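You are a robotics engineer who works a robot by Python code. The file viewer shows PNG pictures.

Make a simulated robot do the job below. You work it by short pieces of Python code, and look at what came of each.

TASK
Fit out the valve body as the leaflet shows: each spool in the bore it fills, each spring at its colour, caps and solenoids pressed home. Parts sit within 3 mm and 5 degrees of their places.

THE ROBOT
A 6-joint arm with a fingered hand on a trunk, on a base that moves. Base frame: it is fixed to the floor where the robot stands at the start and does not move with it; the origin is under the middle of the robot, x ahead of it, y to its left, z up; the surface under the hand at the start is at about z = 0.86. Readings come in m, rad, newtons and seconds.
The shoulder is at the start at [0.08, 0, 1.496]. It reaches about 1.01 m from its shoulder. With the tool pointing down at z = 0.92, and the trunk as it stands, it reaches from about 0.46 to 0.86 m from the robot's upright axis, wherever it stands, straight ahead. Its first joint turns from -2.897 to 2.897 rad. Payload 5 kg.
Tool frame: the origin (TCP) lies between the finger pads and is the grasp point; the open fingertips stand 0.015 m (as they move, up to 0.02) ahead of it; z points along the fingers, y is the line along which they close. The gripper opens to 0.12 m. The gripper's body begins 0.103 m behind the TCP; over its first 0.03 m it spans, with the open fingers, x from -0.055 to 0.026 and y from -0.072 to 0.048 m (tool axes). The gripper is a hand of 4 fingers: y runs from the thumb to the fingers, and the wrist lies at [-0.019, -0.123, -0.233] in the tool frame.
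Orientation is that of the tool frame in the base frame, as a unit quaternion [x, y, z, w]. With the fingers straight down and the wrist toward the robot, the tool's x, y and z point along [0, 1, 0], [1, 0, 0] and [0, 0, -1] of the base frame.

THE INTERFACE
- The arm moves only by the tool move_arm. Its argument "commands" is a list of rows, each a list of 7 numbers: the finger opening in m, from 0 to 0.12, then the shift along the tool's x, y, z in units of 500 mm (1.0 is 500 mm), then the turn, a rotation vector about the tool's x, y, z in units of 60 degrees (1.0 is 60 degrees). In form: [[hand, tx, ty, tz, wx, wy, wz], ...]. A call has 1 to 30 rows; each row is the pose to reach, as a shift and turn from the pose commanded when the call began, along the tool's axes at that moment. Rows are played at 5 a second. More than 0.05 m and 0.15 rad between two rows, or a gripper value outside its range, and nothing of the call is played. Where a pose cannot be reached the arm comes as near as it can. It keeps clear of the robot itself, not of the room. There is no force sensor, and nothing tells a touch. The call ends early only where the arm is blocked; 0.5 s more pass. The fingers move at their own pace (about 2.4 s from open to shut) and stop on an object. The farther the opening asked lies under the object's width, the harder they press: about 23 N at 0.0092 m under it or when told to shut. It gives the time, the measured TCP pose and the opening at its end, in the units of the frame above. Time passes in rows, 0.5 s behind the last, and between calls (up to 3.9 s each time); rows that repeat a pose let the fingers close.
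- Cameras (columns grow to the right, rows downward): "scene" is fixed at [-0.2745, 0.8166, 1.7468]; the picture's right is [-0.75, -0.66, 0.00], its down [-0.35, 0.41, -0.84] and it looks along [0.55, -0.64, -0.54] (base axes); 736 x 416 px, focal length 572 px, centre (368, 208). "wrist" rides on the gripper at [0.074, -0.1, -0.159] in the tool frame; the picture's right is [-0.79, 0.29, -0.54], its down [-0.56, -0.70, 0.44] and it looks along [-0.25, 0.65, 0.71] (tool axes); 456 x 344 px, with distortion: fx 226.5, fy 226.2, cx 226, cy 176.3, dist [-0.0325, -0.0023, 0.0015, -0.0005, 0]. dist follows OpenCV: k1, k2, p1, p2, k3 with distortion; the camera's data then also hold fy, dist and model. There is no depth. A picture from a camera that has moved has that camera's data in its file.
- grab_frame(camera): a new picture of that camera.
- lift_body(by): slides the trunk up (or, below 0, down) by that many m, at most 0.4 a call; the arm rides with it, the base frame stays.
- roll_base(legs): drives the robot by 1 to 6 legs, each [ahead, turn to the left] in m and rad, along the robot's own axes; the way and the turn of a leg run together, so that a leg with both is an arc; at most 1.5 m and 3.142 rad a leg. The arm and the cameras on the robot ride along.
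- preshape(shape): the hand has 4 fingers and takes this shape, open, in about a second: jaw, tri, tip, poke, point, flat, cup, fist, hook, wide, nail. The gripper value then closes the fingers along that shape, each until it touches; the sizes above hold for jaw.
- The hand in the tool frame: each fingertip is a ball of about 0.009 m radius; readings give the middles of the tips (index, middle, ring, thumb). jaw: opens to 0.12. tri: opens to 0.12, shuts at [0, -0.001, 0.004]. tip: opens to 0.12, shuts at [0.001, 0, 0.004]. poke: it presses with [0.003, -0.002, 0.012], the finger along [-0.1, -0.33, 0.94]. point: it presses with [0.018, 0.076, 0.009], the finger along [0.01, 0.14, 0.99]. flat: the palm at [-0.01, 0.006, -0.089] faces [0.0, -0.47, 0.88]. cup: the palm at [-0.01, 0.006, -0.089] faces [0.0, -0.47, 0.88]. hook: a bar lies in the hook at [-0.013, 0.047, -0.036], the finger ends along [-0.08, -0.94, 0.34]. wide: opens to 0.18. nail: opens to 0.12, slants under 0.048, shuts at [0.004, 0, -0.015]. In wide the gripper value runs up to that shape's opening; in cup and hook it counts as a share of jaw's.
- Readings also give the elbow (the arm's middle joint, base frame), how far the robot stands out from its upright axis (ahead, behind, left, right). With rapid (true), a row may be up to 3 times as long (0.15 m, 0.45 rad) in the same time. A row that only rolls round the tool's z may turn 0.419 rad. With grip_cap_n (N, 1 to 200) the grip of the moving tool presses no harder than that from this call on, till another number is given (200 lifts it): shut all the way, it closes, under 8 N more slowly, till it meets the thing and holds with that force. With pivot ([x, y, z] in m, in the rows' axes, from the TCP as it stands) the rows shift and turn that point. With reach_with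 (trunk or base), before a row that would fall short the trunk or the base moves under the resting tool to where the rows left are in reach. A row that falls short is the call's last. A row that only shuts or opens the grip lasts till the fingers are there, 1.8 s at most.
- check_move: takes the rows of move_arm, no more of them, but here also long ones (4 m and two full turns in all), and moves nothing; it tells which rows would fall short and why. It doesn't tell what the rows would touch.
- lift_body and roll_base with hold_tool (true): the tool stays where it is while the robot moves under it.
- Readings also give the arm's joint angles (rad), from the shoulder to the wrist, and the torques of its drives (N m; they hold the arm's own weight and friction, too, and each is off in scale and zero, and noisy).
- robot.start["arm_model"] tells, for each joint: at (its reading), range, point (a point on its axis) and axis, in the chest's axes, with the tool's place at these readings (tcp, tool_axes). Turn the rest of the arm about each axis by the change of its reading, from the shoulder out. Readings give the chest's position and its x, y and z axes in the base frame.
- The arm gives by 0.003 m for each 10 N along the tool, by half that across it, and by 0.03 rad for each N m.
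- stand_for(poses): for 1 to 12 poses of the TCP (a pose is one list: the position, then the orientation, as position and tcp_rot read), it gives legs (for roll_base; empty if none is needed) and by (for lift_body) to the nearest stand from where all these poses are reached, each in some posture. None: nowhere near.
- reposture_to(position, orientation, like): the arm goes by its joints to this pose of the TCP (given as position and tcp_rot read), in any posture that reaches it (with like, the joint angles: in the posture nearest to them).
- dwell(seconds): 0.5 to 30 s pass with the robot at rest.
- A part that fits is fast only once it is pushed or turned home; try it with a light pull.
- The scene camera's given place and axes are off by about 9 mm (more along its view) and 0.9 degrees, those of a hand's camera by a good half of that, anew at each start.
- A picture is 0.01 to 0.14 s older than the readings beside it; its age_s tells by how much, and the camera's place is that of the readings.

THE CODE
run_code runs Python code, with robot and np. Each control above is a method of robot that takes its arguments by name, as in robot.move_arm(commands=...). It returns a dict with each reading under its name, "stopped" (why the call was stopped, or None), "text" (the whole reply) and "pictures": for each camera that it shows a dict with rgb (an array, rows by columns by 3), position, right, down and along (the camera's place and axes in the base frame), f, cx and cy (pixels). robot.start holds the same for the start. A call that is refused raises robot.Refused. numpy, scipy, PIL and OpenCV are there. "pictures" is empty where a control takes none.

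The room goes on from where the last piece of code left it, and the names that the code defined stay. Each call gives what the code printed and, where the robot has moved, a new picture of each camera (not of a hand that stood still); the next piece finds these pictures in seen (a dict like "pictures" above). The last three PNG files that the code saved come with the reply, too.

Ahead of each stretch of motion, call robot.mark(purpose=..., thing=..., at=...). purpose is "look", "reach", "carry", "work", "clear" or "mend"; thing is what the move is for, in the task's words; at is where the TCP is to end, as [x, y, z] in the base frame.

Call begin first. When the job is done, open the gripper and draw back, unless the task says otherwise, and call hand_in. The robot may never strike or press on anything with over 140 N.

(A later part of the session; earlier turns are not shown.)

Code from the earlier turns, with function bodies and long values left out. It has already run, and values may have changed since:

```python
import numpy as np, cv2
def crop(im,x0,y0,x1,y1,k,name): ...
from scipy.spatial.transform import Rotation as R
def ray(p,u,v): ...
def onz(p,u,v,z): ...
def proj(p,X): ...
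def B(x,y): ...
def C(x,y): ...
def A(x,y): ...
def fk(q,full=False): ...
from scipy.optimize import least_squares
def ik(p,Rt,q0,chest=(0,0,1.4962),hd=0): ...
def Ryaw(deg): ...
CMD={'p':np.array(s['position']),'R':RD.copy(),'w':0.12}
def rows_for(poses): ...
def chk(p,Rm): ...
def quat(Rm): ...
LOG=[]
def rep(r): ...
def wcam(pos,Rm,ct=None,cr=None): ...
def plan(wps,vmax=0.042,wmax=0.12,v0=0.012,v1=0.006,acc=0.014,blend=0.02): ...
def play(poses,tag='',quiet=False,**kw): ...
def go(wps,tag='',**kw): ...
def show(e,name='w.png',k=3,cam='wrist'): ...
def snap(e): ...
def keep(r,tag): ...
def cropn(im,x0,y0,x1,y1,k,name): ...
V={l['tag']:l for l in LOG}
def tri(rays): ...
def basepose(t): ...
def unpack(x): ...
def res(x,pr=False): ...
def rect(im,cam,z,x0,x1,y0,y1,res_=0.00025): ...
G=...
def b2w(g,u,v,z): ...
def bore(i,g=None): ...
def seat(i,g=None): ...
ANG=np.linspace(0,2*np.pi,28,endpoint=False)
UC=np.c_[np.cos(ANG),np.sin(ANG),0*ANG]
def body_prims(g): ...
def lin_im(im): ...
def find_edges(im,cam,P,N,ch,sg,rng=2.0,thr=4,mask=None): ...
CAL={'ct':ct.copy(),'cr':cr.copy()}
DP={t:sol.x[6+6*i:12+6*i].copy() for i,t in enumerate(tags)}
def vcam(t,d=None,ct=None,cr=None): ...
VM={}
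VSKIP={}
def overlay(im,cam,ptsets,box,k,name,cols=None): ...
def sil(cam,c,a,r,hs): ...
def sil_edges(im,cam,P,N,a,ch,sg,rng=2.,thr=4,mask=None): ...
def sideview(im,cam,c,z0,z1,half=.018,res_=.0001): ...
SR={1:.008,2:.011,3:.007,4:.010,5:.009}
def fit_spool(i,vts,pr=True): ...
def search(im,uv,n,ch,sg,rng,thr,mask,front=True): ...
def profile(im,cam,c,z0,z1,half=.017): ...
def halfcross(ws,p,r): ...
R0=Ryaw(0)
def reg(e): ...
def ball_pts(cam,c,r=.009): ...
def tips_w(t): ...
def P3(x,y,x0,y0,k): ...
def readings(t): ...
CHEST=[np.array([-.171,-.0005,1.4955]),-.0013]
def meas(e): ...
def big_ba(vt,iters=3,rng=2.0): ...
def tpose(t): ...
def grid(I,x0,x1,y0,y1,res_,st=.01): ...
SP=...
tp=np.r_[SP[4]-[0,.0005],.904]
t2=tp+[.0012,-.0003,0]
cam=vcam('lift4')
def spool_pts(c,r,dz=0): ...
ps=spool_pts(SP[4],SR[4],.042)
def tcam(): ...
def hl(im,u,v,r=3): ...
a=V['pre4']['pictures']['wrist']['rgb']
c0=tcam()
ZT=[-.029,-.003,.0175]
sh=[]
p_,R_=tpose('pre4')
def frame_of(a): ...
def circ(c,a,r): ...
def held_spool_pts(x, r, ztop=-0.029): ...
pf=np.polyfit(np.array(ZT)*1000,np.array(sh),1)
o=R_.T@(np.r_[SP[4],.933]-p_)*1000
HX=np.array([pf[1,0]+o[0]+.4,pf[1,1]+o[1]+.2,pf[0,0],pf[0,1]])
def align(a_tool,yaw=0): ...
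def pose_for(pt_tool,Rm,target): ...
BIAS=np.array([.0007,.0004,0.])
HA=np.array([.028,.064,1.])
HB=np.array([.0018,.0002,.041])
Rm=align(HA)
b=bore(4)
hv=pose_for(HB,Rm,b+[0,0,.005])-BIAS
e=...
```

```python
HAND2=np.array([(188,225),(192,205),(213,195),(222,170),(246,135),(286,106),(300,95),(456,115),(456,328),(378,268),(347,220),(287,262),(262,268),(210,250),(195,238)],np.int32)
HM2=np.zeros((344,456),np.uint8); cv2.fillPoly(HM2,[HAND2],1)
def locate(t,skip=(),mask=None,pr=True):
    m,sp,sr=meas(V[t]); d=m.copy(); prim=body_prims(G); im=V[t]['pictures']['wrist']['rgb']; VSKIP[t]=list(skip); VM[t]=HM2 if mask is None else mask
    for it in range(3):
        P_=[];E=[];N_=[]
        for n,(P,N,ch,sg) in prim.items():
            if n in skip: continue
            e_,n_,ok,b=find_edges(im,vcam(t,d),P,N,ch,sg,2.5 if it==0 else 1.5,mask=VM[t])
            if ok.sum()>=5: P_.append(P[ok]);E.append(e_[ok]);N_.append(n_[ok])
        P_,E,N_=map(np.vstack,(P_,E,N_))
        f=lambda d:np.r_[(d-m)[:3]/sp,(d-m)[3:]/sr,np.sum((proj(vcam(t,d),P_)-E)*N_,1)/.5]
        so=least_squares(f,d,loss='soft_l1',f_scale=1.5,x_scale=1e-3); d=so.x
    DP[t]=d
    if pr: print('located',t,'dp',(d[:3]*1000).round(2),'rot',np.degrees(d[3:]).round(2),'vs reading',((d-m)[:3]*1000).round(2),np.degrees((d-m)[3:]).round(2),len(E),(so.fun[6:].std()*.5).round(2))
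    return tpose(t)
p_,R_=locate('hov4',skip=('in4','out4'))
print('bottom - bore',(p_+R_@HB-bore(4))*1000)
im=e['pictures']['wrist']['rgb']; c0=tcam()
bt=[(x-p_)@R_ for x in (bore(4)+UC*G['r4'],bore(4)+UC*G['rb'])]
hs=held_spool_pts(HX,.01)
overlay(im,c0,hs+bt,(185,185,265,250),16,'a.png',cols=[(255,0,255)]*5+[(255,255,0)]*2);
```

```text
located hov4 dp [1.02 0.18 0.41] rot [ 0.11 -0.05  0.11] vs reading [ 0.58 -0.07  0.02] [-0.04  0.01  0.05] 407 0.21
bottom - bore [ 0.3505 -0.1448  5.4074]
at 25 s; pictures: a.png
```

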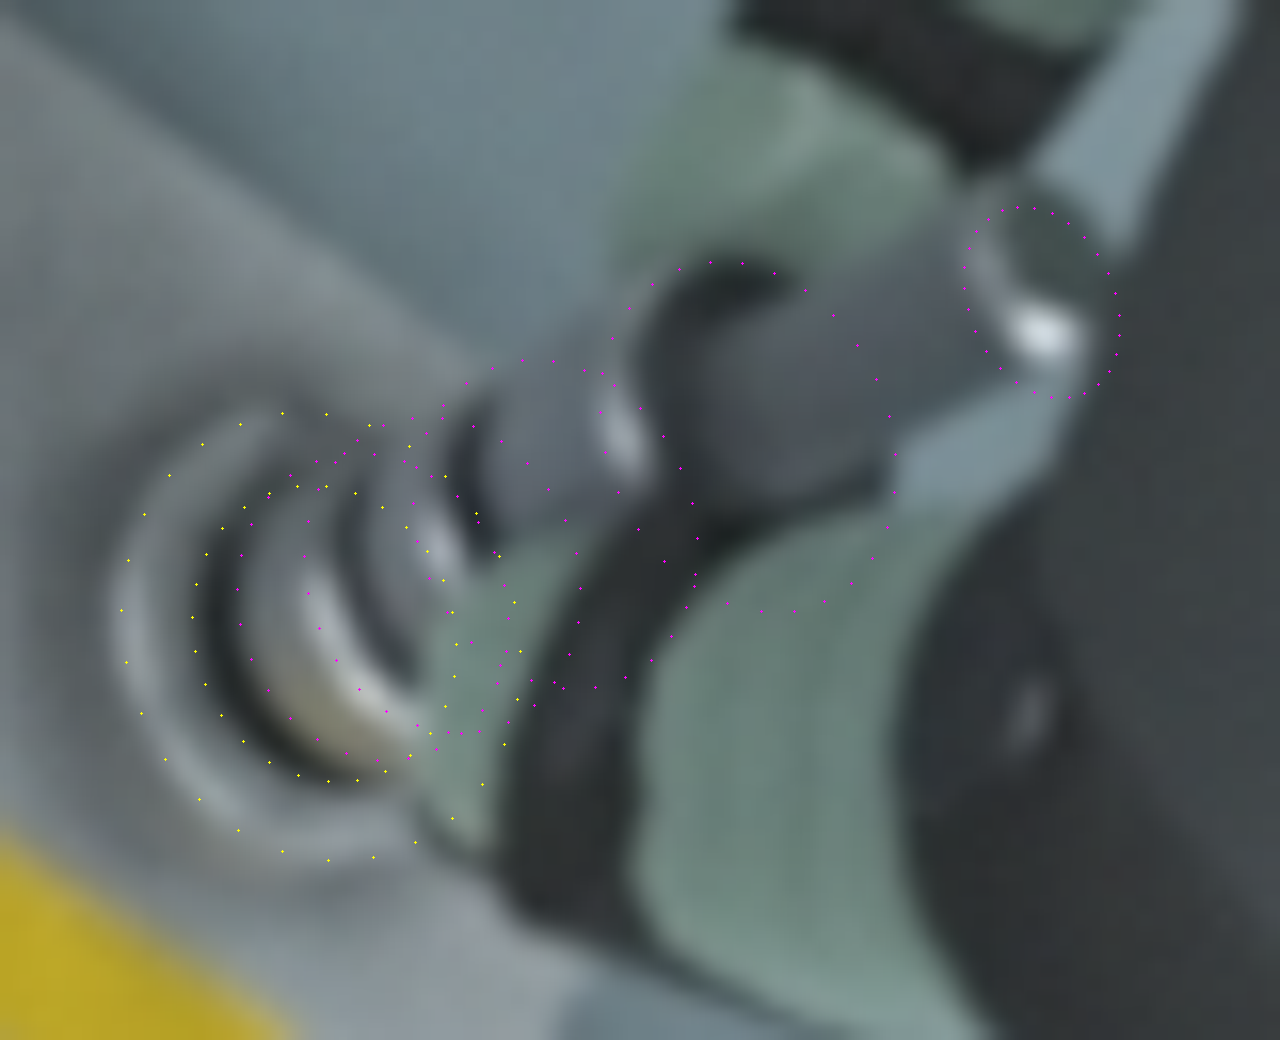

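```python
HA=np.array([.028,.042,1.]); HB=np.array([.0018,-.0005,.041]); Rm=align(HA)
off=DP['hov4'][:3]*[1,1,0]
t0=pose_for(HB,Rm,bore(4))-off
print(t0-CMD['p'])
e=reg(play([(t0+[0,0,dz],Rm,0.) for dz in(.003,.001,-.001,-.003,-.006)],'ins4a'))
print(e['fingertips'],e['joint torques'])
p_,R_=locate('ins4a',skip=('in4','out4'))
cropn(e['pictures']['wrist']['rgb'],185,185,265,250,12,'a.png')
cropn(e['pictures']['scene']['rgb'],440,160,510,230,10,'b.png')
```

```text
[-0.0005  0.0002 -0.005 ]
t 26.4 stopped None pos [0.3743, -0.3678, 0.9528] err mm [0.6 2.2 0.3] rot err deg [ 0.07 -0.21  0.16] w 0.0172
[[0.0019, 0.015, 0.0051], [-0.0106, -0.004, -0.0684], [-0.0338, -0.0051, -0.0781], [0.0008, -0.0191, 0.0022]] [-1.09, 20.69, -0.15, 10.92, 1.21, 0.77, -0.43]
located ins4a dp [ 0.86  0.94 -0.22] rot [ 0.06 -0.16  0.11] vs reading [ 0.13 -0.67  0.22] [ 0.02  0.03 -0.1 ] 396 0.19
at 26 s; pictures: scene, wrist, a.png, b.png
```

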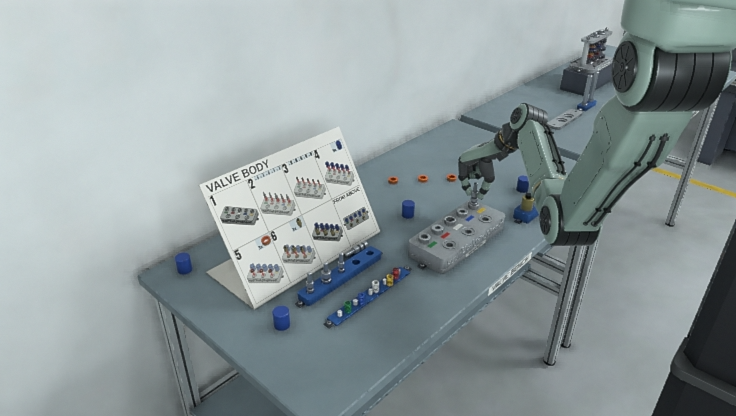

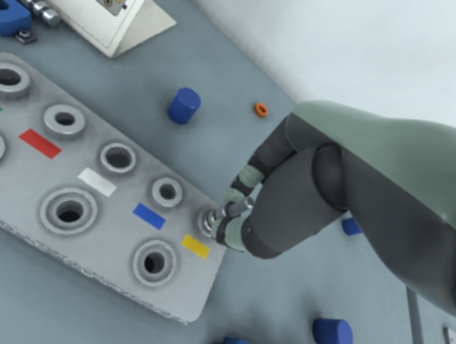

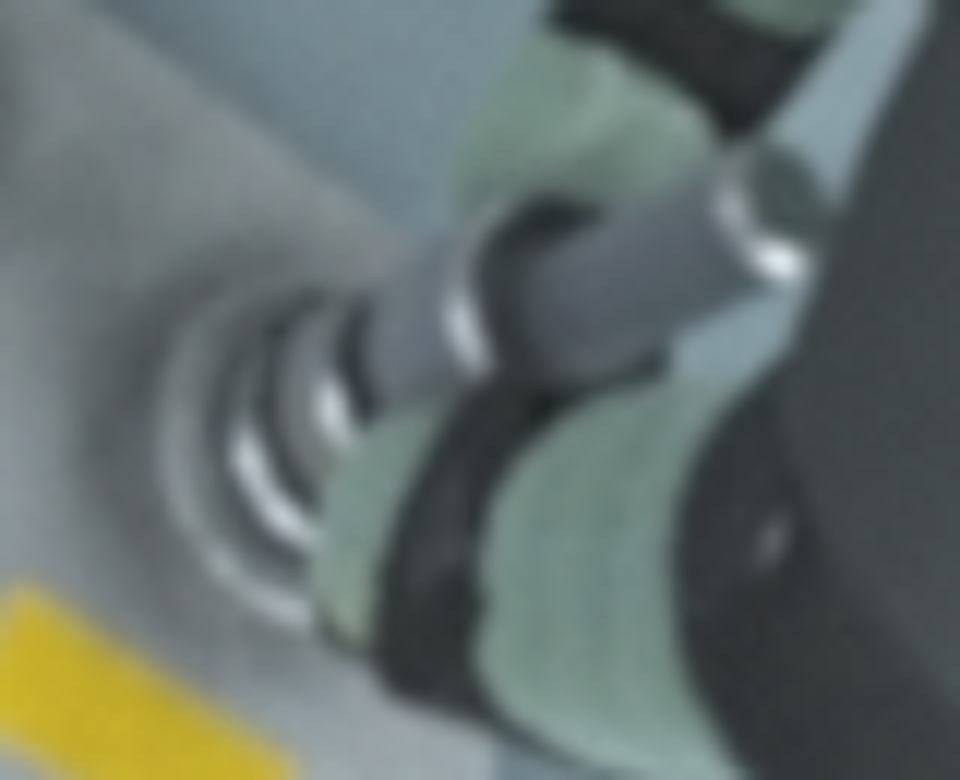

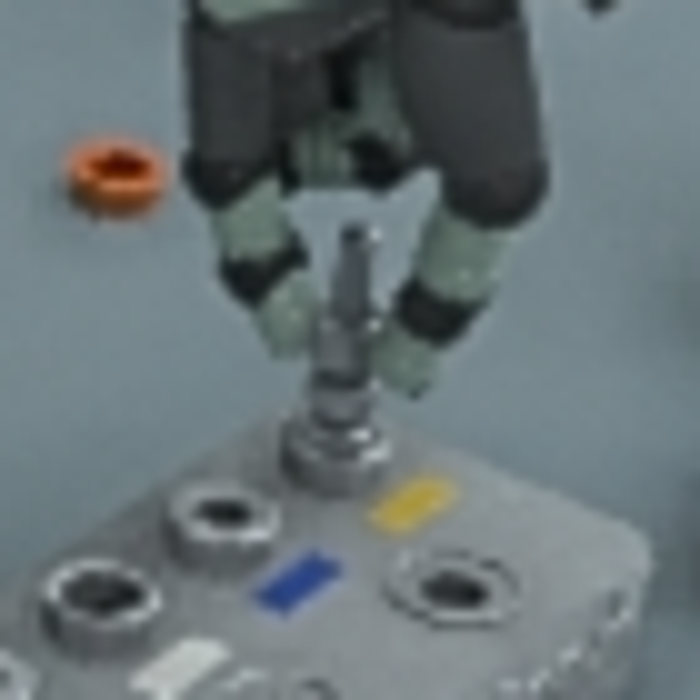

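```python
GC=np.array([.0010,-.0020,.004])
off=np.array([.0009,.0007,0])
t1=pose_for(GC,Rm,bore(4)+[0,0,.012])-off
print(t1-CMD['p'])
p0=CMD['p'].copy()
e=reg(play([(p0+(t1-p0)*[min(1,2*k),min(1,2*k),k],Rm,0.) for k in(.15,.35,.6,.85,1)],'ins4b'))
print(e['fingertips'],e['joint torques'])
p_,R_=locate('ins4b',skip=('in4','out4'))
cropn(e['pictures']['wrist']['rgb'],185,185,265,250,12,'a.png')
cropn(e['pictures']['scene']['rgb'],440,160,510,230,10,'b.png')
```

```text
[ 0.0001 -0.0008 -0.019 ]
t 27.8 stopped None pos [0.3765, -0.3688, 0.9326] err mm [ 2.7  1.9 -0.9] rot err deg [ 0.07 -0.21  0.16] w 0.0172
[[0.0019, 0.015, 0.0051], [-0.0106, -0.004, -0.0684], [-0.0338, -0.0051, -0.0781], [0.0008, -0.0191, 0.0022]] [-1.28, 21.02, -0.08, 11.06, 1.17, 1.0, -0.39]
located ins4b dp [ 1.4   0.56 -0.93] rot [ 0.05 -0.2   0.11] vs reading [-0.17 -0.88 -0.07] [ 0.02  0.02 -0.03] 384 0.22
at 28 s; pictures: scene, wrist, a.png, b.png
```

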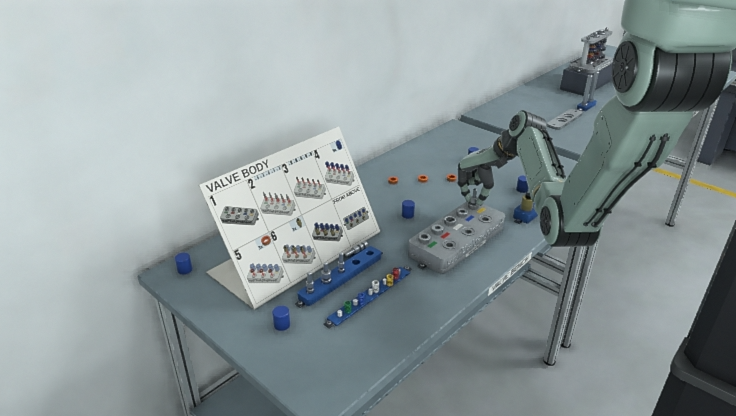

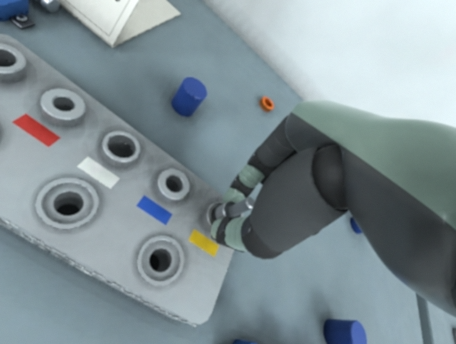

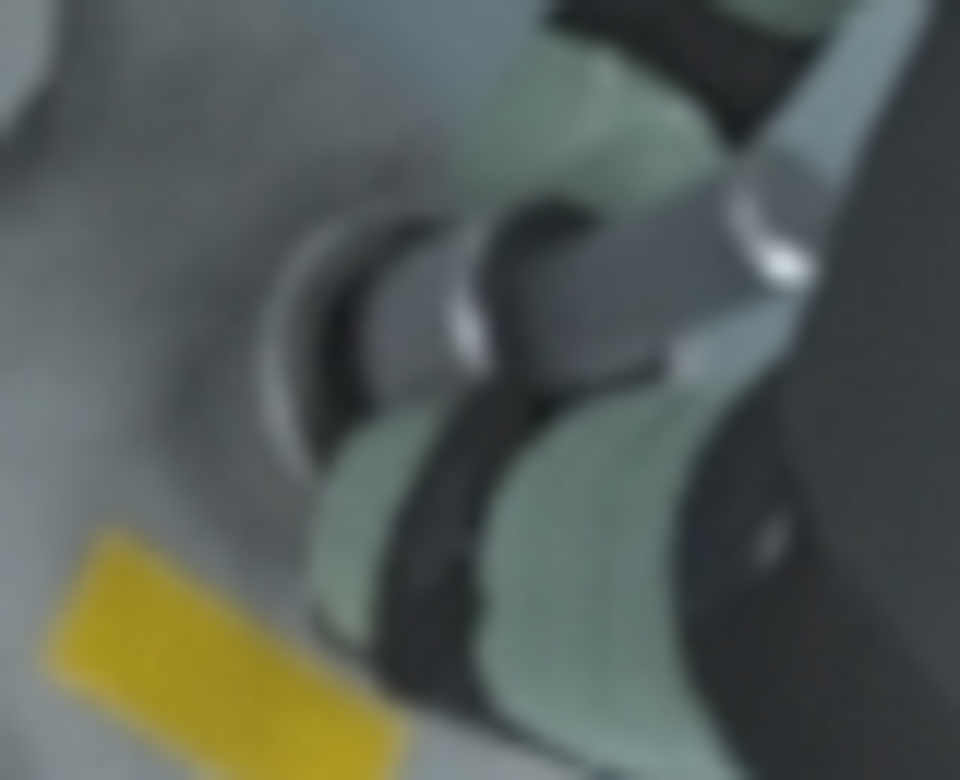

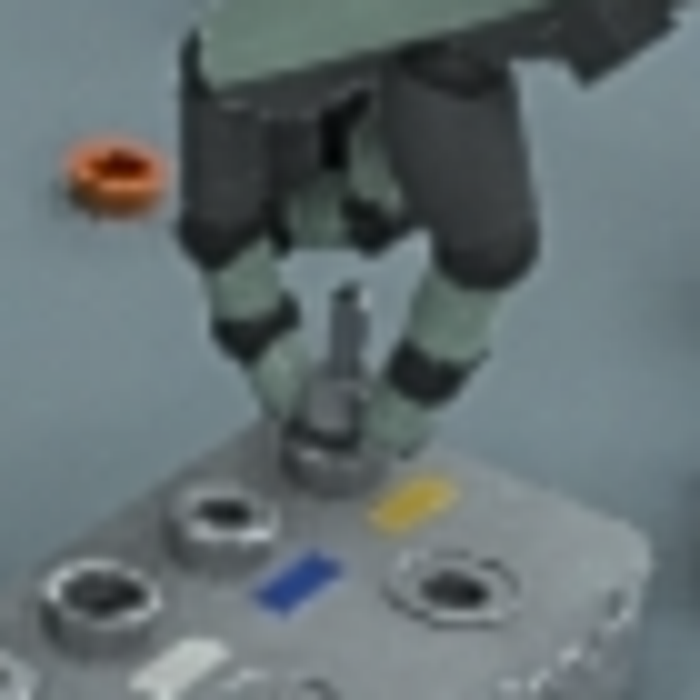

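```python
BIAS=np.array([.0010,.0005,-.0003])
RG_=align([0,.055,1.])
def release(w,tag='rel'):
    return play([(CMD['p'],CMD['R'],w)],tag,quiet=True)
robot.mark(purpose='clear',thing='20 mm spool',at=(CMD['p']+[0,0,.045]).tolist())
e=reg(release(.034,'rel4'))
cropn(e['pictures']['wrist']['rgb'],185,185,265,250,10,'c.png')
def spool_grasp(i): return pose_for(GC,RG_,np.r_[SP[i],.900])-BIAS
tp=spool_grasp(3)
robot.mark(purpose='reach',thing='14 mm spool',at=tp.tolist())
p0=CMD['p'].copy()
e=reg(go([(p0+[0,0,.045],RG_,.034),(np.r_[tp[:2],.968],RG_,.028),(tp,RG_,.028)],'pre3',blend=.018))
print(e['fingertips'],e['joint torques']); print(meas(e))
DP['pre3']=meas(e)[0]; cam=vcam('pre3')
ps=sum([spool_pts(SP[i],SR[i])[:3] for i in range(1,4)],[])+[ball_pts(cam,c) for c in tips_w('pre3')[[0,3]]]
overlay(e['pictures']['wrist']['rgb'],cam,ps,(160,150,280,260),10,'a.png')
cropn(e['pictures']['scene']['rgb'],400,170,520,270,9,'b.png')
```

```text
t 33.0 stopped None pos [0.4779, 0.0482, 0.9037] err mm [ 1.7 -0.2 -0.5] rot err deg [ 0.   -0.07  0.16] w 0.0271
[[0.0006, 0.0225, 0.0056], [-0.0114, -0.0037, -0.0553], [-0.0332, -0.0088, -0.0657], [0.0009, -0.0245, 0.0048]] [-1.36, 17.61, -0.04, 10.97, 0.38, 1.29, -0.4]
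(array([ 0.0015,  0.0001, -0.0007,  0.0013, -0.0003,  0.0024]), 0.0006, 0.0014)
at 33 s; pictures: scene, wrist, c.png, a.png, b.png
```

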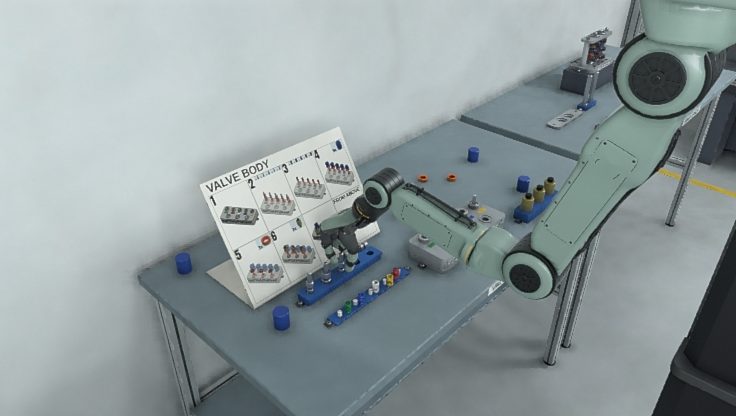

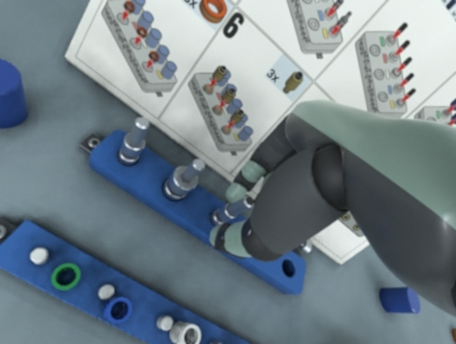

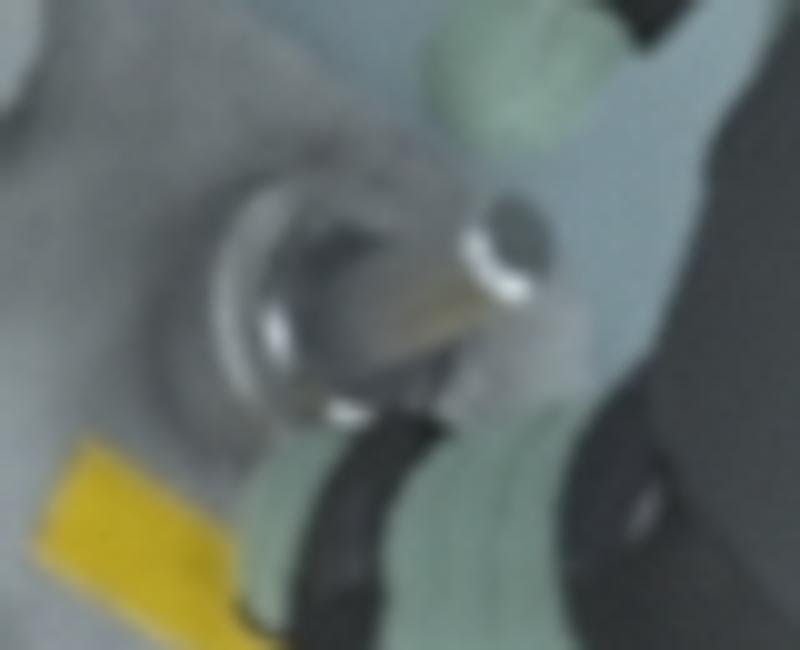

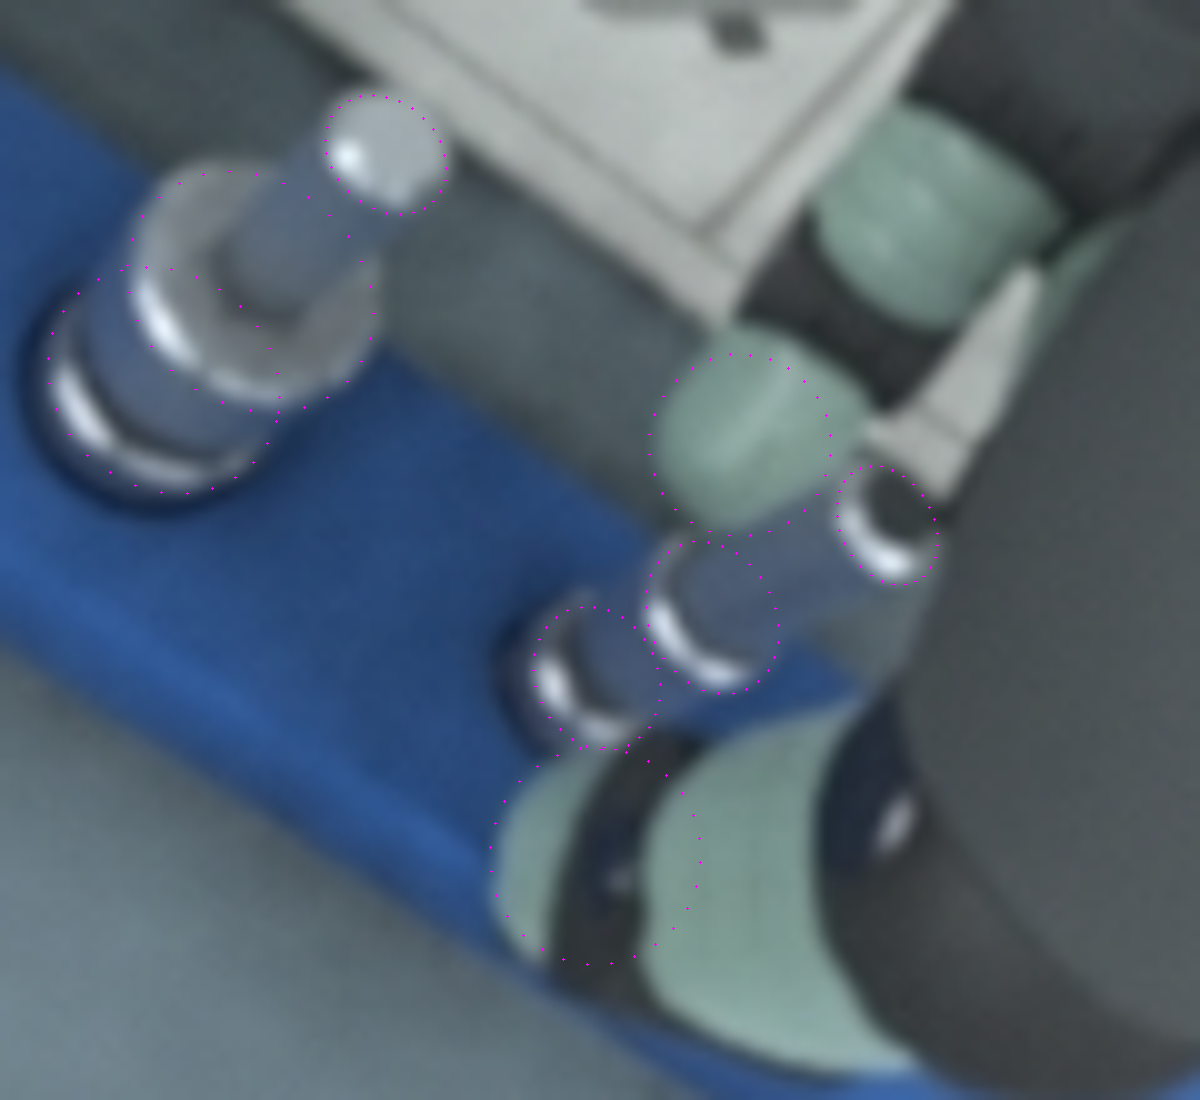

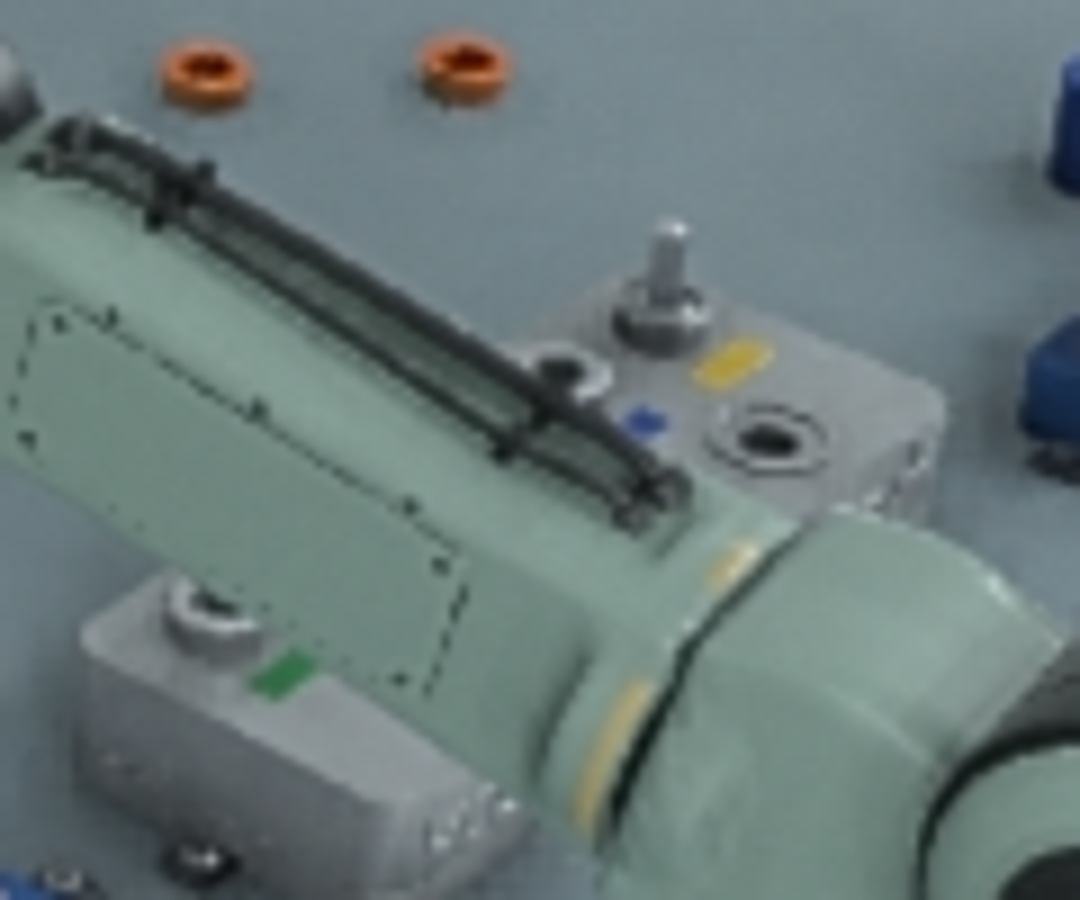

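```python
def lift_and_carry(hv,Rm,w=0.,up=.026,zc=.99,first=(.004,.010,.017,.025),**kw):
    """slow straight lift, then one flowing carry to the hover pose"""
    p0,Rs=CMD['p'].copy(),CMD['R'].copy()
    poses=[(p0+[0,0,dz],Rs,w) for dz in first]
    CMD['p']=poses[-1][0].copy()
    d=hv-p0; d[2]=0; d/=np.linalg.norm(d)
    rest=plan([(np.r_[p0[:2]+d[:2]*.008,zc],Rs,w),(np.r_[hv[:2]-d[:2]*.008,max(zc,hv[2]+.02)],Rm,w),(hv,Rm,w)],blend=.018,v0=.012,acc=.009,v1=.004)
    CMD['p']=p0
    return poses+rest
e=reg(play([(tp,RG_,0.0)],'grip3',grip_cap_n=8)); ft=np.array(e['fingertips']); print(ft[[0,3]])
ok=.008<e['width']<.016
if ok:
    robot.mark(purpose='carry',thing='14 mm spool to the red bore',at=(bore(1)+[0,0,.016]).tolist())
    HB=GC+np.array([0,.055,1])*.037
    hv=pose_for(HB,RG_,bore(1)+[0,0,.005])-BIAS
    e=reg(play(lift_and_carry(hv,RG_),'hov3')); print(e['fingertips'])
    p_,R_=locate('hov3',skip=('in1','out1','in4'))
    print('bottom - bore',(p_+R_@HB-bore(1))*1000)
    bt=[(x-p_)@R_ for x in (bore(1)+UC*G['r1'],bore(1)+UC*G['rb'])]
    HX=np.array([1.0,-2.2,0,.055])
    overlay(e['pictures']['wrist']['rgb'],c0,held_spool_pts(HX,.007)+bt,(185,185,265,250),16,'a.png',cols=[(255,0,255)]*5+[(255,255,0)]*2)
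    cropn(e['pictures']['scene']['rgb'],400,185,470,255,12,'b.png')
```

```text
t 34.5 stopped None pos [0.4781, 0.0481, 0.9036] err mm [ 1.9 -0.3 -0.6] rot err deg [0.   0.09 0.08] w 0.0083
[[ 0.001   0.0122  0.0053]
 [-0.0002 -0.0149  0.0034]]
t 38.3 stopped None pos [0.3799, -0.2085, 0.9642] err mm [-0.   0.7  0.4] rot err deg [0.   0.09 0.08] w 0.008
[[0.001, 0.0122, 0.0053], [-0.011, -0.0019, -0.0693], [-0.0338, -0.0044, -0.0781], [-0.0002, -0.0149, 0.0034]]
located hov3 dp [0.46 0.81 0.37] rot [-0.03 -0.01  0.02] vs reading [0.63 0.33 0.26] [-0.03 -0.01 -0.08] 382 0.23
bottom - bore [-0.5337  0.2831  5.67  ]
at 38 s; pictures: scene, wrist, a.png, b.png
```

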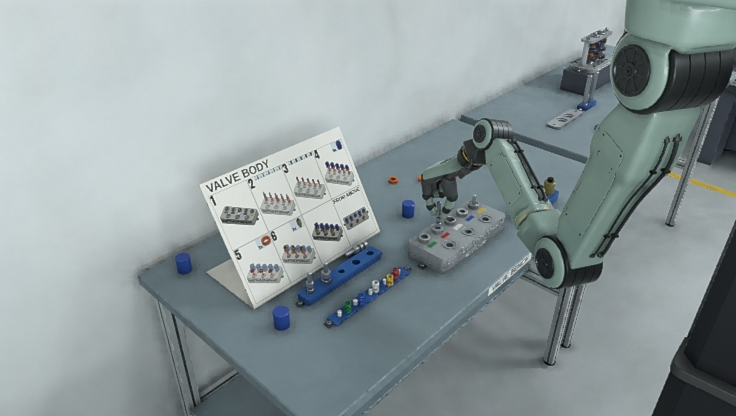

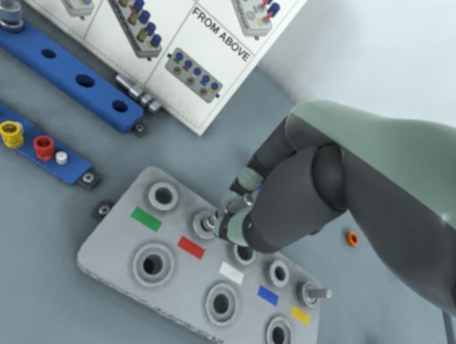

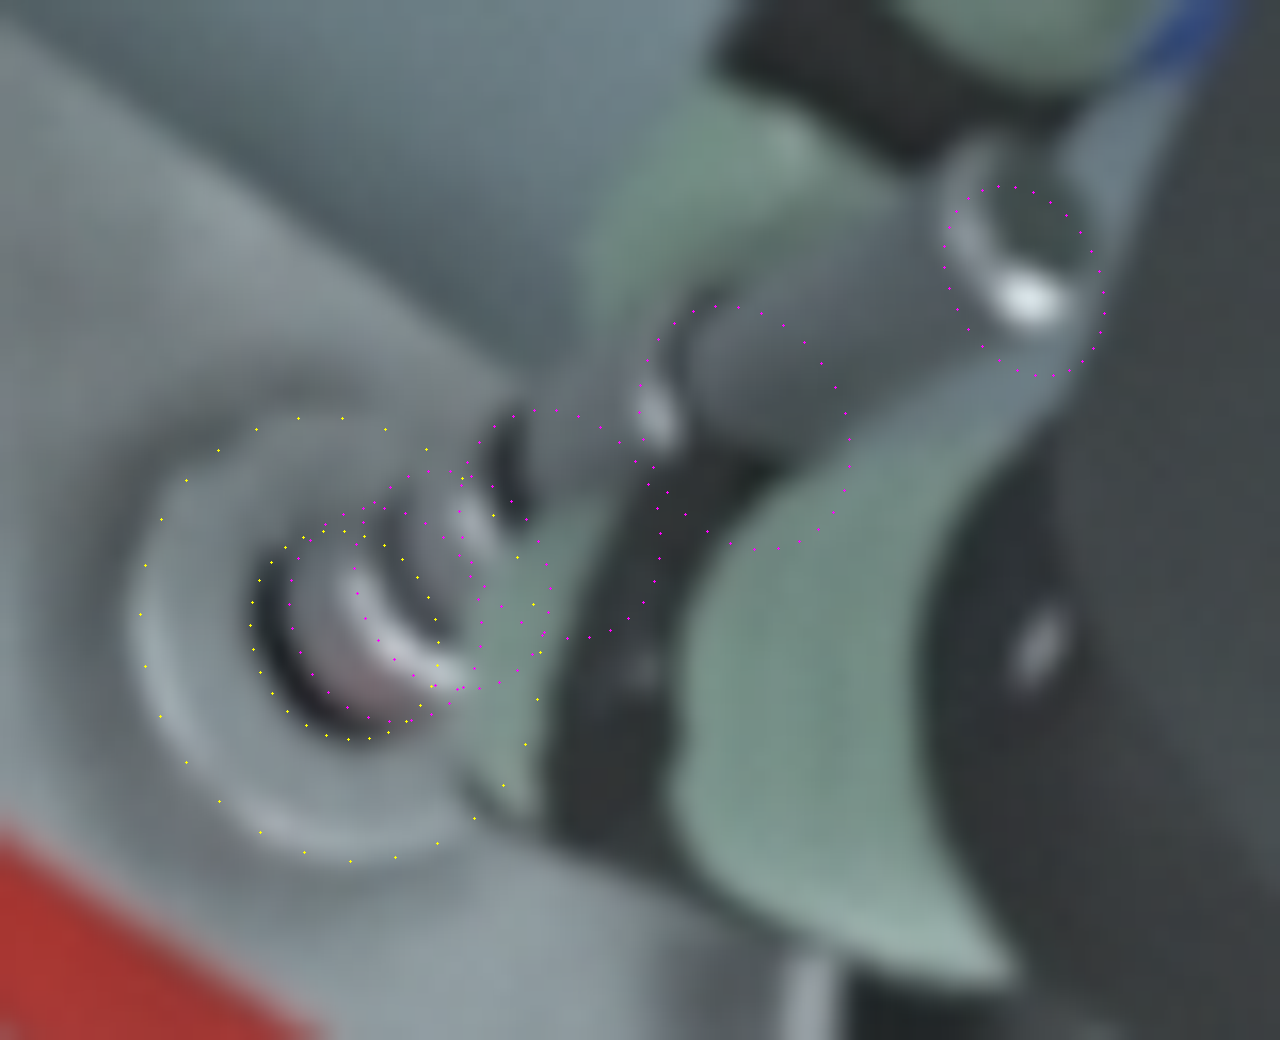

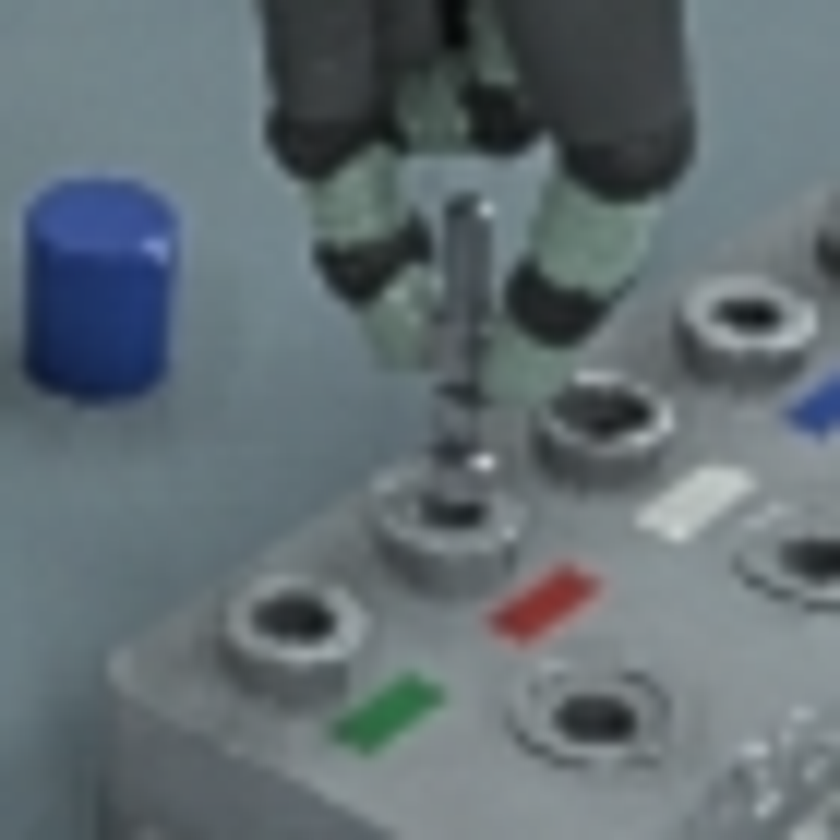

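```python
def top_hl(e,u=249.5,v=205,r=6):
    g=e['pictures']['wrist']['rgb'].astype(float).mean(2); w=g[int(v)-r:int(v)+r+1,int(u)-r:int(u)+r+1]; j,i=np.unravel_index(w.argmax(),w.shape)
    return hl(e['pictures']['wrist']['rgb'],int(u)-r+i,int(v)-r+j,2)
def start_in(i,HB,HA,hov,tag,skip):
    Rm=align(HA); off=DP[hov][:3]*[1,1,0]; t0=pose_for(HB,Rm,bore(i))-off
    e=reg(play([(t0+[0,0,dz],Rm,0.) for dz in(.0035,.0015,-.0005,-.003,-.006)],tag))
    p_,R_=locate(tag,skip=skip)
    print('top highlight',top_hl(V[hov]),top_hl(e),'tips',np.array(e['fingertips'])[[0,3]].tolist(),'torque',V[hov]['joint torques'],e['joint torques'])
    return e
def finish_in(i,gc,tag):
    off=np.array([.0010,.0007,0]); Rm=CMD['R']; t1=pose_for(gc,Rm,bore(i)+[0,0,.0125])-off; p0=CMD['p'].copy()
    return reg(play([(p0+(t1-p0)*[min(1,2*k),min(1,2*k),k],Rm,0.) for k in(.15,.35,.6,.85,1)],tag))
HB=np.array([.0010,-.0004,.041]); HA=np.array([-.012,.028,1])
e=start_in(1,HB,HA,'hov3','ins3a',('in1','out1','in4'))
cropn(e['pictures']['wrist']['rgb'],185,185,265,250,10,'a.png')
d=top_hl(e)-top_hl(V['hov3'])
if d[0]<1.8 and DP['ins3a'][2]<.0012:
    e=finish_in(1,np.array([.0013,-.0013,.004]),'ins3b'); print(top_hl(e),e['joint torques'])
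    cropn(e['pictures']['wrist']['rgb'],185,185,265,250,10,'b.png')
```

```text
t 39.8 stopped None pos [0.3811, -0.209, 0.9518] err mm [ 1.3  1.  -0.7] rot err deg [ 0.04 -0.06 -0.  ] w 0.008
located ins3a dp [ 0.72  0.14 -0.29] rot [-0.1   0.01  0.05] vs reading [-0.25 -0.2  -0.05] [-0.13  0.02 -0.05] 370 0.24
top highlight [249.3405 203.7025] [248.9706 204.2026] tips [[0.001, 0.0122, 0.0053], [-0.0002, -0.0149, 0.0034]] torque [-1.57, 16.51, 0.08, 10.85, 0.95, 1.1, -0.37] [-1.3, 15.64, 0.12, 10.85, 1.02, 0.87, -0.34]
t 41.1 stopped None pos [0.3802, -0.2104, 0.9335] err mm [ 1.1 -0.7 -0.5] rot err deg [ 0.12  0.02 -0.  ] w 0.008
[248.0351 203.6731] [-1.27, 15.04, 0.11, 10.62, 0.94, 0.77, -0.37]
at 41 s; pictures: scene, wrist, a.png, b.png
```

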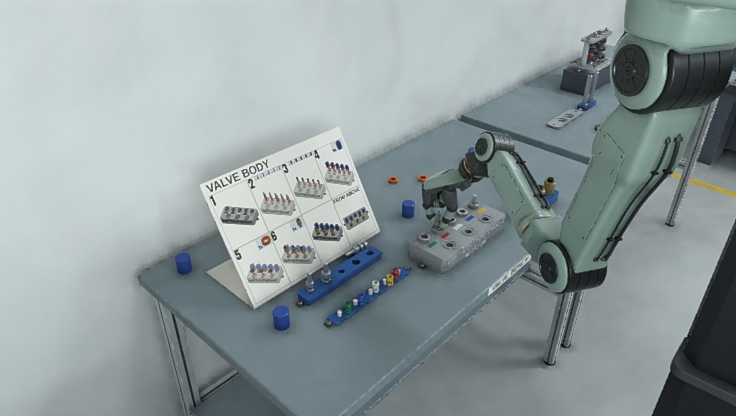

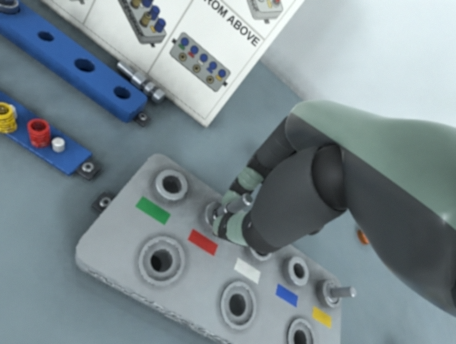

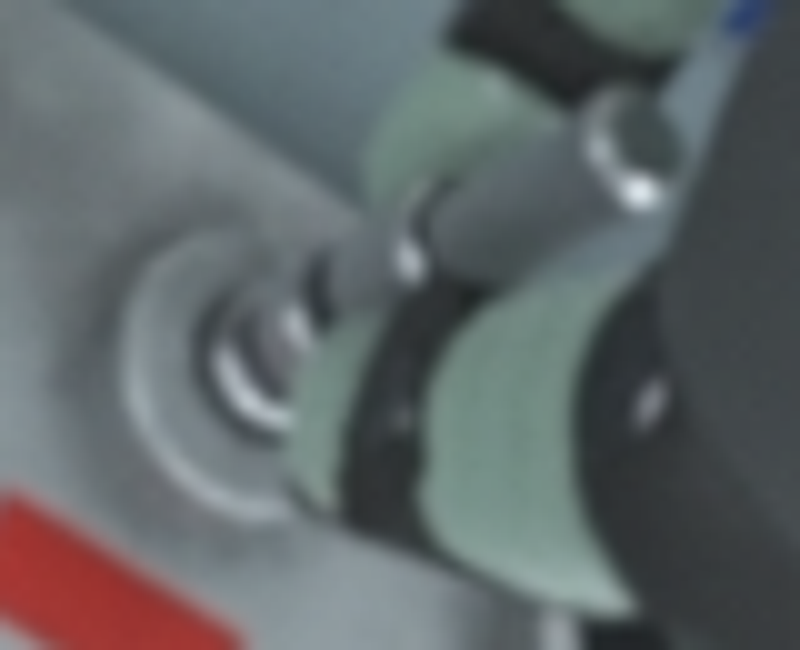

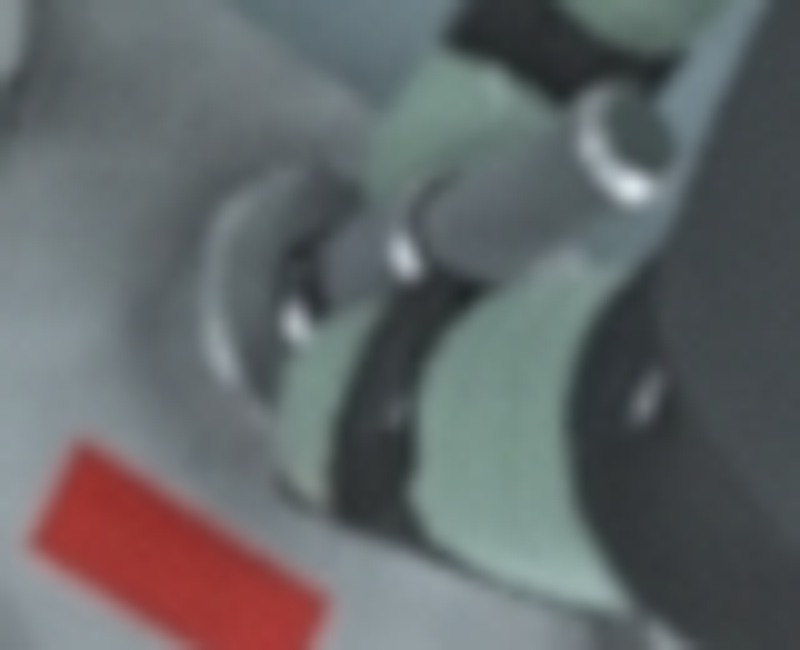

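```python
RG_=align([0,.045,1.]); GC=np.array([.0010,-.0017,.004])
robot.mark(purpose='clear',thing='14 mm spool',at=(CMD['p']+[0,0,.045]).tolist())
e=reg(release(.028,'rel3'))
cropn(e['pictures']['wrist']['rgb'],185,185,265,250,7,'c.png')
def reach_spool(i,w,name):
    tp=spool_grasp(i)
    robot.mark(purpose='reach',thing=name,at=tp.tolist())
    p0=CMD['p'].copy(); t='pre%d'%i
    e=reg(go([(p0+[0,0,.045],RG_,CMD['w']),(np.r_[tp[:2],.968],RG_,w),(tp,RG_,w)],t,blend=.018))
    DP[t]=meas(e)[0]; cam=vcam(t); print(e['fingertips'],DP[t])
    ps=sum([spool_pts(SP[j],SR[j])[:3] for j in range(1,i+1)],[])+[ball_pts(cam,c) for c in tips_w(t)[[0,3]]]
    overlay(e['pictures']['wrist']['rgb'],cam,ps,(180,165,280,260),9,'a.png')
    return tp,e
tp,e=reach_spool(2,.036,'22 mm spool')
```

```text
t 45.8 stopped None pos [0.4752, 0.0988, 0.9035] err mm [-2.6  0.5 -0.7] rot err deg [0.   0.18 0.  ] w 0.0344
[[0.0006, 0.0262, 0.0056], [-0.0111, -0.0039, -0.0559], [-0.0326, -0.008, -0.066], [-0.0004, -0.0276, 0.0044]] [-0.0027  0.0004 -0.0008  0.0028  0.0019 -0.0003]
at 46 s; pictures: scene, wrist, c.png, a.png
```

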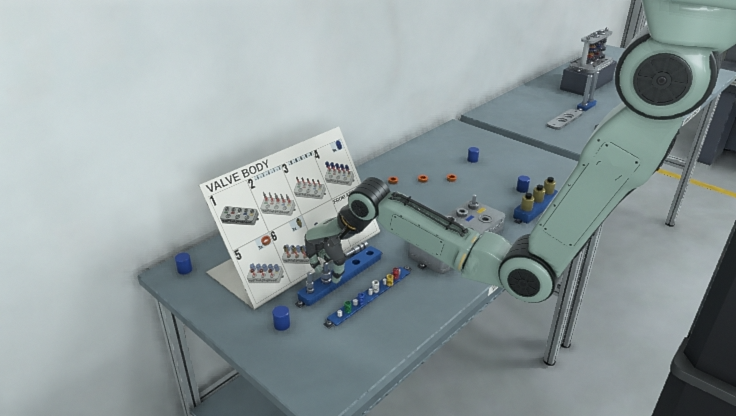

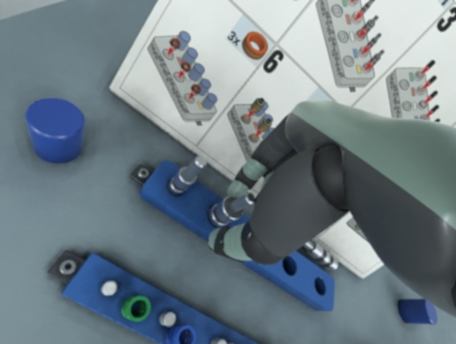

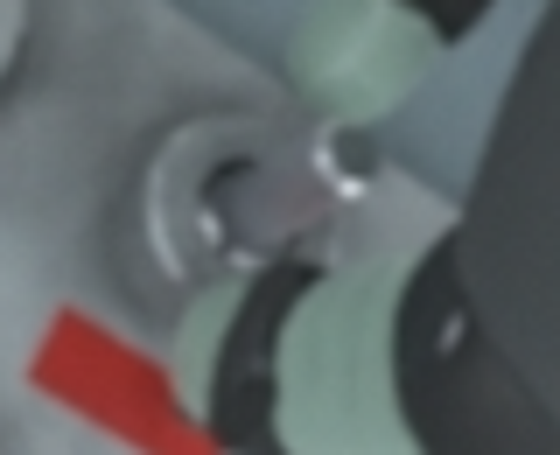

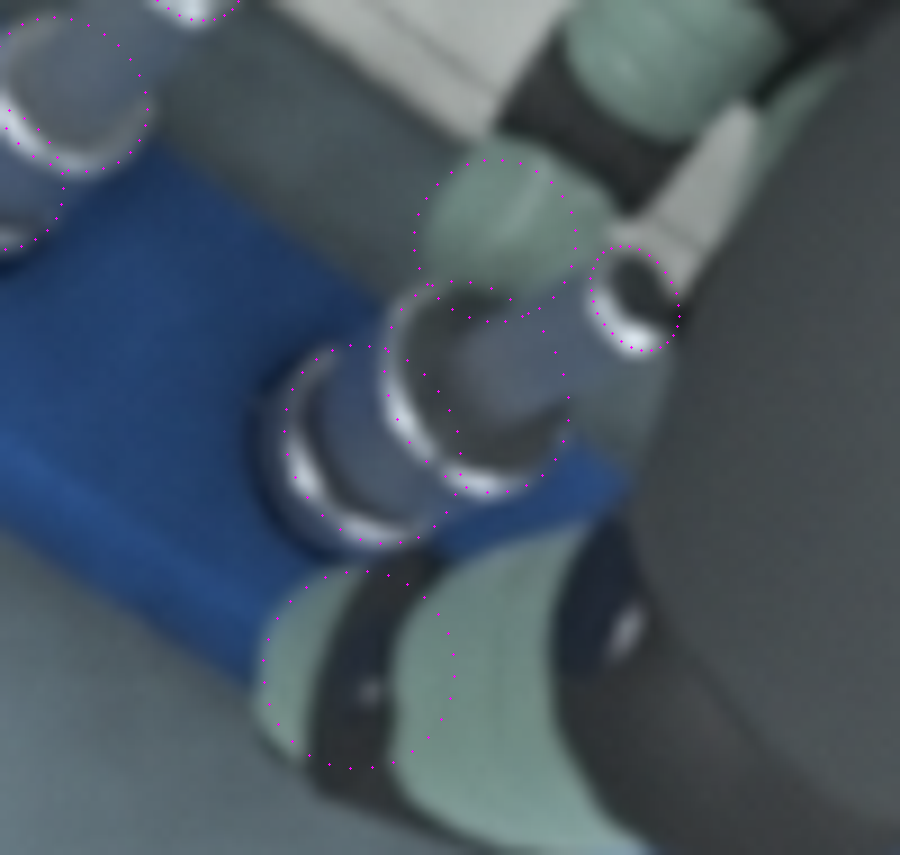

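```python
for l in LOG[-12:]:
    a,b=fk(l['joint angles']); Rh=R.from_euler('z',-.0013).as_matrix()
    print(l['tag'],l['chest position'],l['robot x, y, heading'],l['chest axes'][2],l['trunk travel left (down, up)'],((Rh@a+CHEST[0]-l['cmd'][0])*1000).round(1),(meas(l)[0][:3]*1000).round(1))
```

```text
lift4 [-0.1704, -0.0005, 1.4953] [-0.1696, -0.0039, 0.002] [0.0001, 0.0, 1.0] [-0.775, 0.065] [ 2.1 -1.1  0.8] [1.6 0.2 0.6]
hov4 [-0.1703, -0.0009, 1.4953] [-0.1696, -0.0039, 0.002] [0.0002, -0.0003, 1.0] [-0.775, 0.065] [ 0.5 -1.1  0.3] [0.4 0.3 0.4]
ins4a [-0.1701, -0.0007, 1.4953] [-0.1696, -0.0039, 0.002] [0.0003, -0.0002, 1.0] [-0.775, 0.065] [-0.1 -0.4 -0.4] [ 0.7  1.6 -0.4]
ins4b [-0.1704, -0.0005, 1.4953] [-0.1696, -0.0039, 0.002] [0.0001, -0.0001, 1.0] [-0.775, 0.065] [ 0.8 -0.5 -1.5] [ 1.6  1.4 -0.9]
rel4 [-0.1705, -0.0006, 1.4953] [-0.1696, -0.0039, 0.002] [0.0, -0.0001, 1.0] [-0.775, 0.065] [ 1.4 -1.   0. ] [ 1.5  1.2 -0.5]
pre3 [-0.1706, -0.0004, 1.4953] [-0.1696, -0.0039, 0.002] [0.0, 0.0, 1.0] [-0.775, 0.065] [ 1.1 -1.2 -1.3] [ 1.5  0.1 -0.7]
grip3 [-0.1704, -0.0004, 1.4953] [-0.1696, -0.0039, 0.002] [0.0001, 0.0, 1.0] [-0.775, 0.065] [ 1.6 -1.2 -1.1] [ 1.5 -0.1 -0.9]
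hov3 [-0.1704, -0.0006, 1.4953] [-0.1696, -0.0039, 0.002] [0.0001, -0.0001, 1.0] [-0.775, 0.065] [-0.3  0.4 -0.7] [-0.2  0.5  0.1]
ins3a [-0.1701, -0.0006, 1.4953] [-0.1696, -0.0039, 0.002] [0.0003, -0.0002, 1.0] [-0.775, 0.065] [ 0.3 -1.  -0.1] [ 1.   0.3 -0.2]
ins3b [-0.17, -0.0006, 1.4953] [-0.1696, -0.0039, 0.002] [0.0004, -0.0001, 1.0] [-0.775, 0.065] [ 0.5 -1.2  0.4] [ 1.1 -0.6  0. ]
rel3 [-0.1705, -0.0005, 1.4953] [-0.1696, -0.0039, 0.002] [0.0001, -0.0001, 1.0] [-0.775, 0.065] [ 0.1 -1.5  0.6] [-0.5  0.2  0.4]
pre2 [-0.1704, -0.0004, 1.4953] [-0.1696, -0.0039, 0.002] [0.0001, 0.0, 1.0] [-0.775, 0.065] [-1.2 -0.8 -0.8] [-2.7  0.4 -0.8]
at 46 s; pictures: none, as the robot has not moved
```

```python
def hover_report(e,i,r,HB,HX,skip):
    t=e['tag']; print(e['fingertips'])
    p_,R_=locate(t,skip=skip)
    print('bottom - bore',(p_+R_@HB-bore(i))*1000)
    bt=[(x-p_)@R_ for x in (bore(i)+UC*G['r%d'%i],bore(i)+UC*G['rb'])]
    overlay(e['pictures']['wrist']['rgb'],c0,held_spool_pts(HX,r)+bt,(185,185,265,250),14,'a.png',cols=[(255,0,255)]*5+[(255,255,0)]*2)
t2=tp+[.0025,0,0]
e=reg(play([(t2,RG_,.031),(t2,RG_,0.0)],'grip2',grip_cap_n=8)); ft=np.array(e['fingertips']); print(ft[[0,3]],meas(e)[0])
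if .016<e['width']<.024:
    robot.mark(purpose='carry',thing='22 mm spool to the white bore',at=(bore(2)+[0,0,.016]).tolist())
    HB=GC+np.array([0,.045,1])*.037
    hv=pose_for(HB,RG_,bore(2)+[0,0,.005])-BIAS
    e=reg(play(lift_and_carry(hv,RG_,zc=1.005),'hov2'))
    hover_report(e,2,.011,HB,np.array([1.0,-1.9,0,.045]),('in2','out2','in1','out1','in4'))
    cropn(e['pictures']['scene']['rgb'],415,175,485,245,10,'b.png')
```

```text
t 47.6 stopped None pos [0.4802, 0.099, 0.9039] err mm [-0.1  0.7 -0.3] rot err deg [0.   0.02 0.  ] w 0.0179
[[ 0.0009  0.0167  0.0045]
 [ 0.0002 -0.0191  0.0024]] [-0.0009 -0.0001 -0.0014  0.0012  0.0008  0.0002]
t 52.0 stopped None pos [0.378, -0.2625, 0.9645] err mm [0.5 0.5 0.7] rot err deg [ 0.32  0.18 -0.01] w 0.018
[[0.0023, 0.0172, 0.0053], [-0.0112, -0.0027, -0.0688], [-0.0327, -0.0053, -0.0781], [-0.0003, -0.0177, 0.0033]]
located hov2 dp [ 0.87 -0.44  0.26] rot [ 0.17  0.11 -0.09] vs reading [ 0.64 -0.57 -0.04] [-0.14 -0.02 -0.05] 348 0.22
bottom - bore [-0.208  -0.8166  5.5662]
at 52 s; pictures: scene, wrist, a.png, b.png
```

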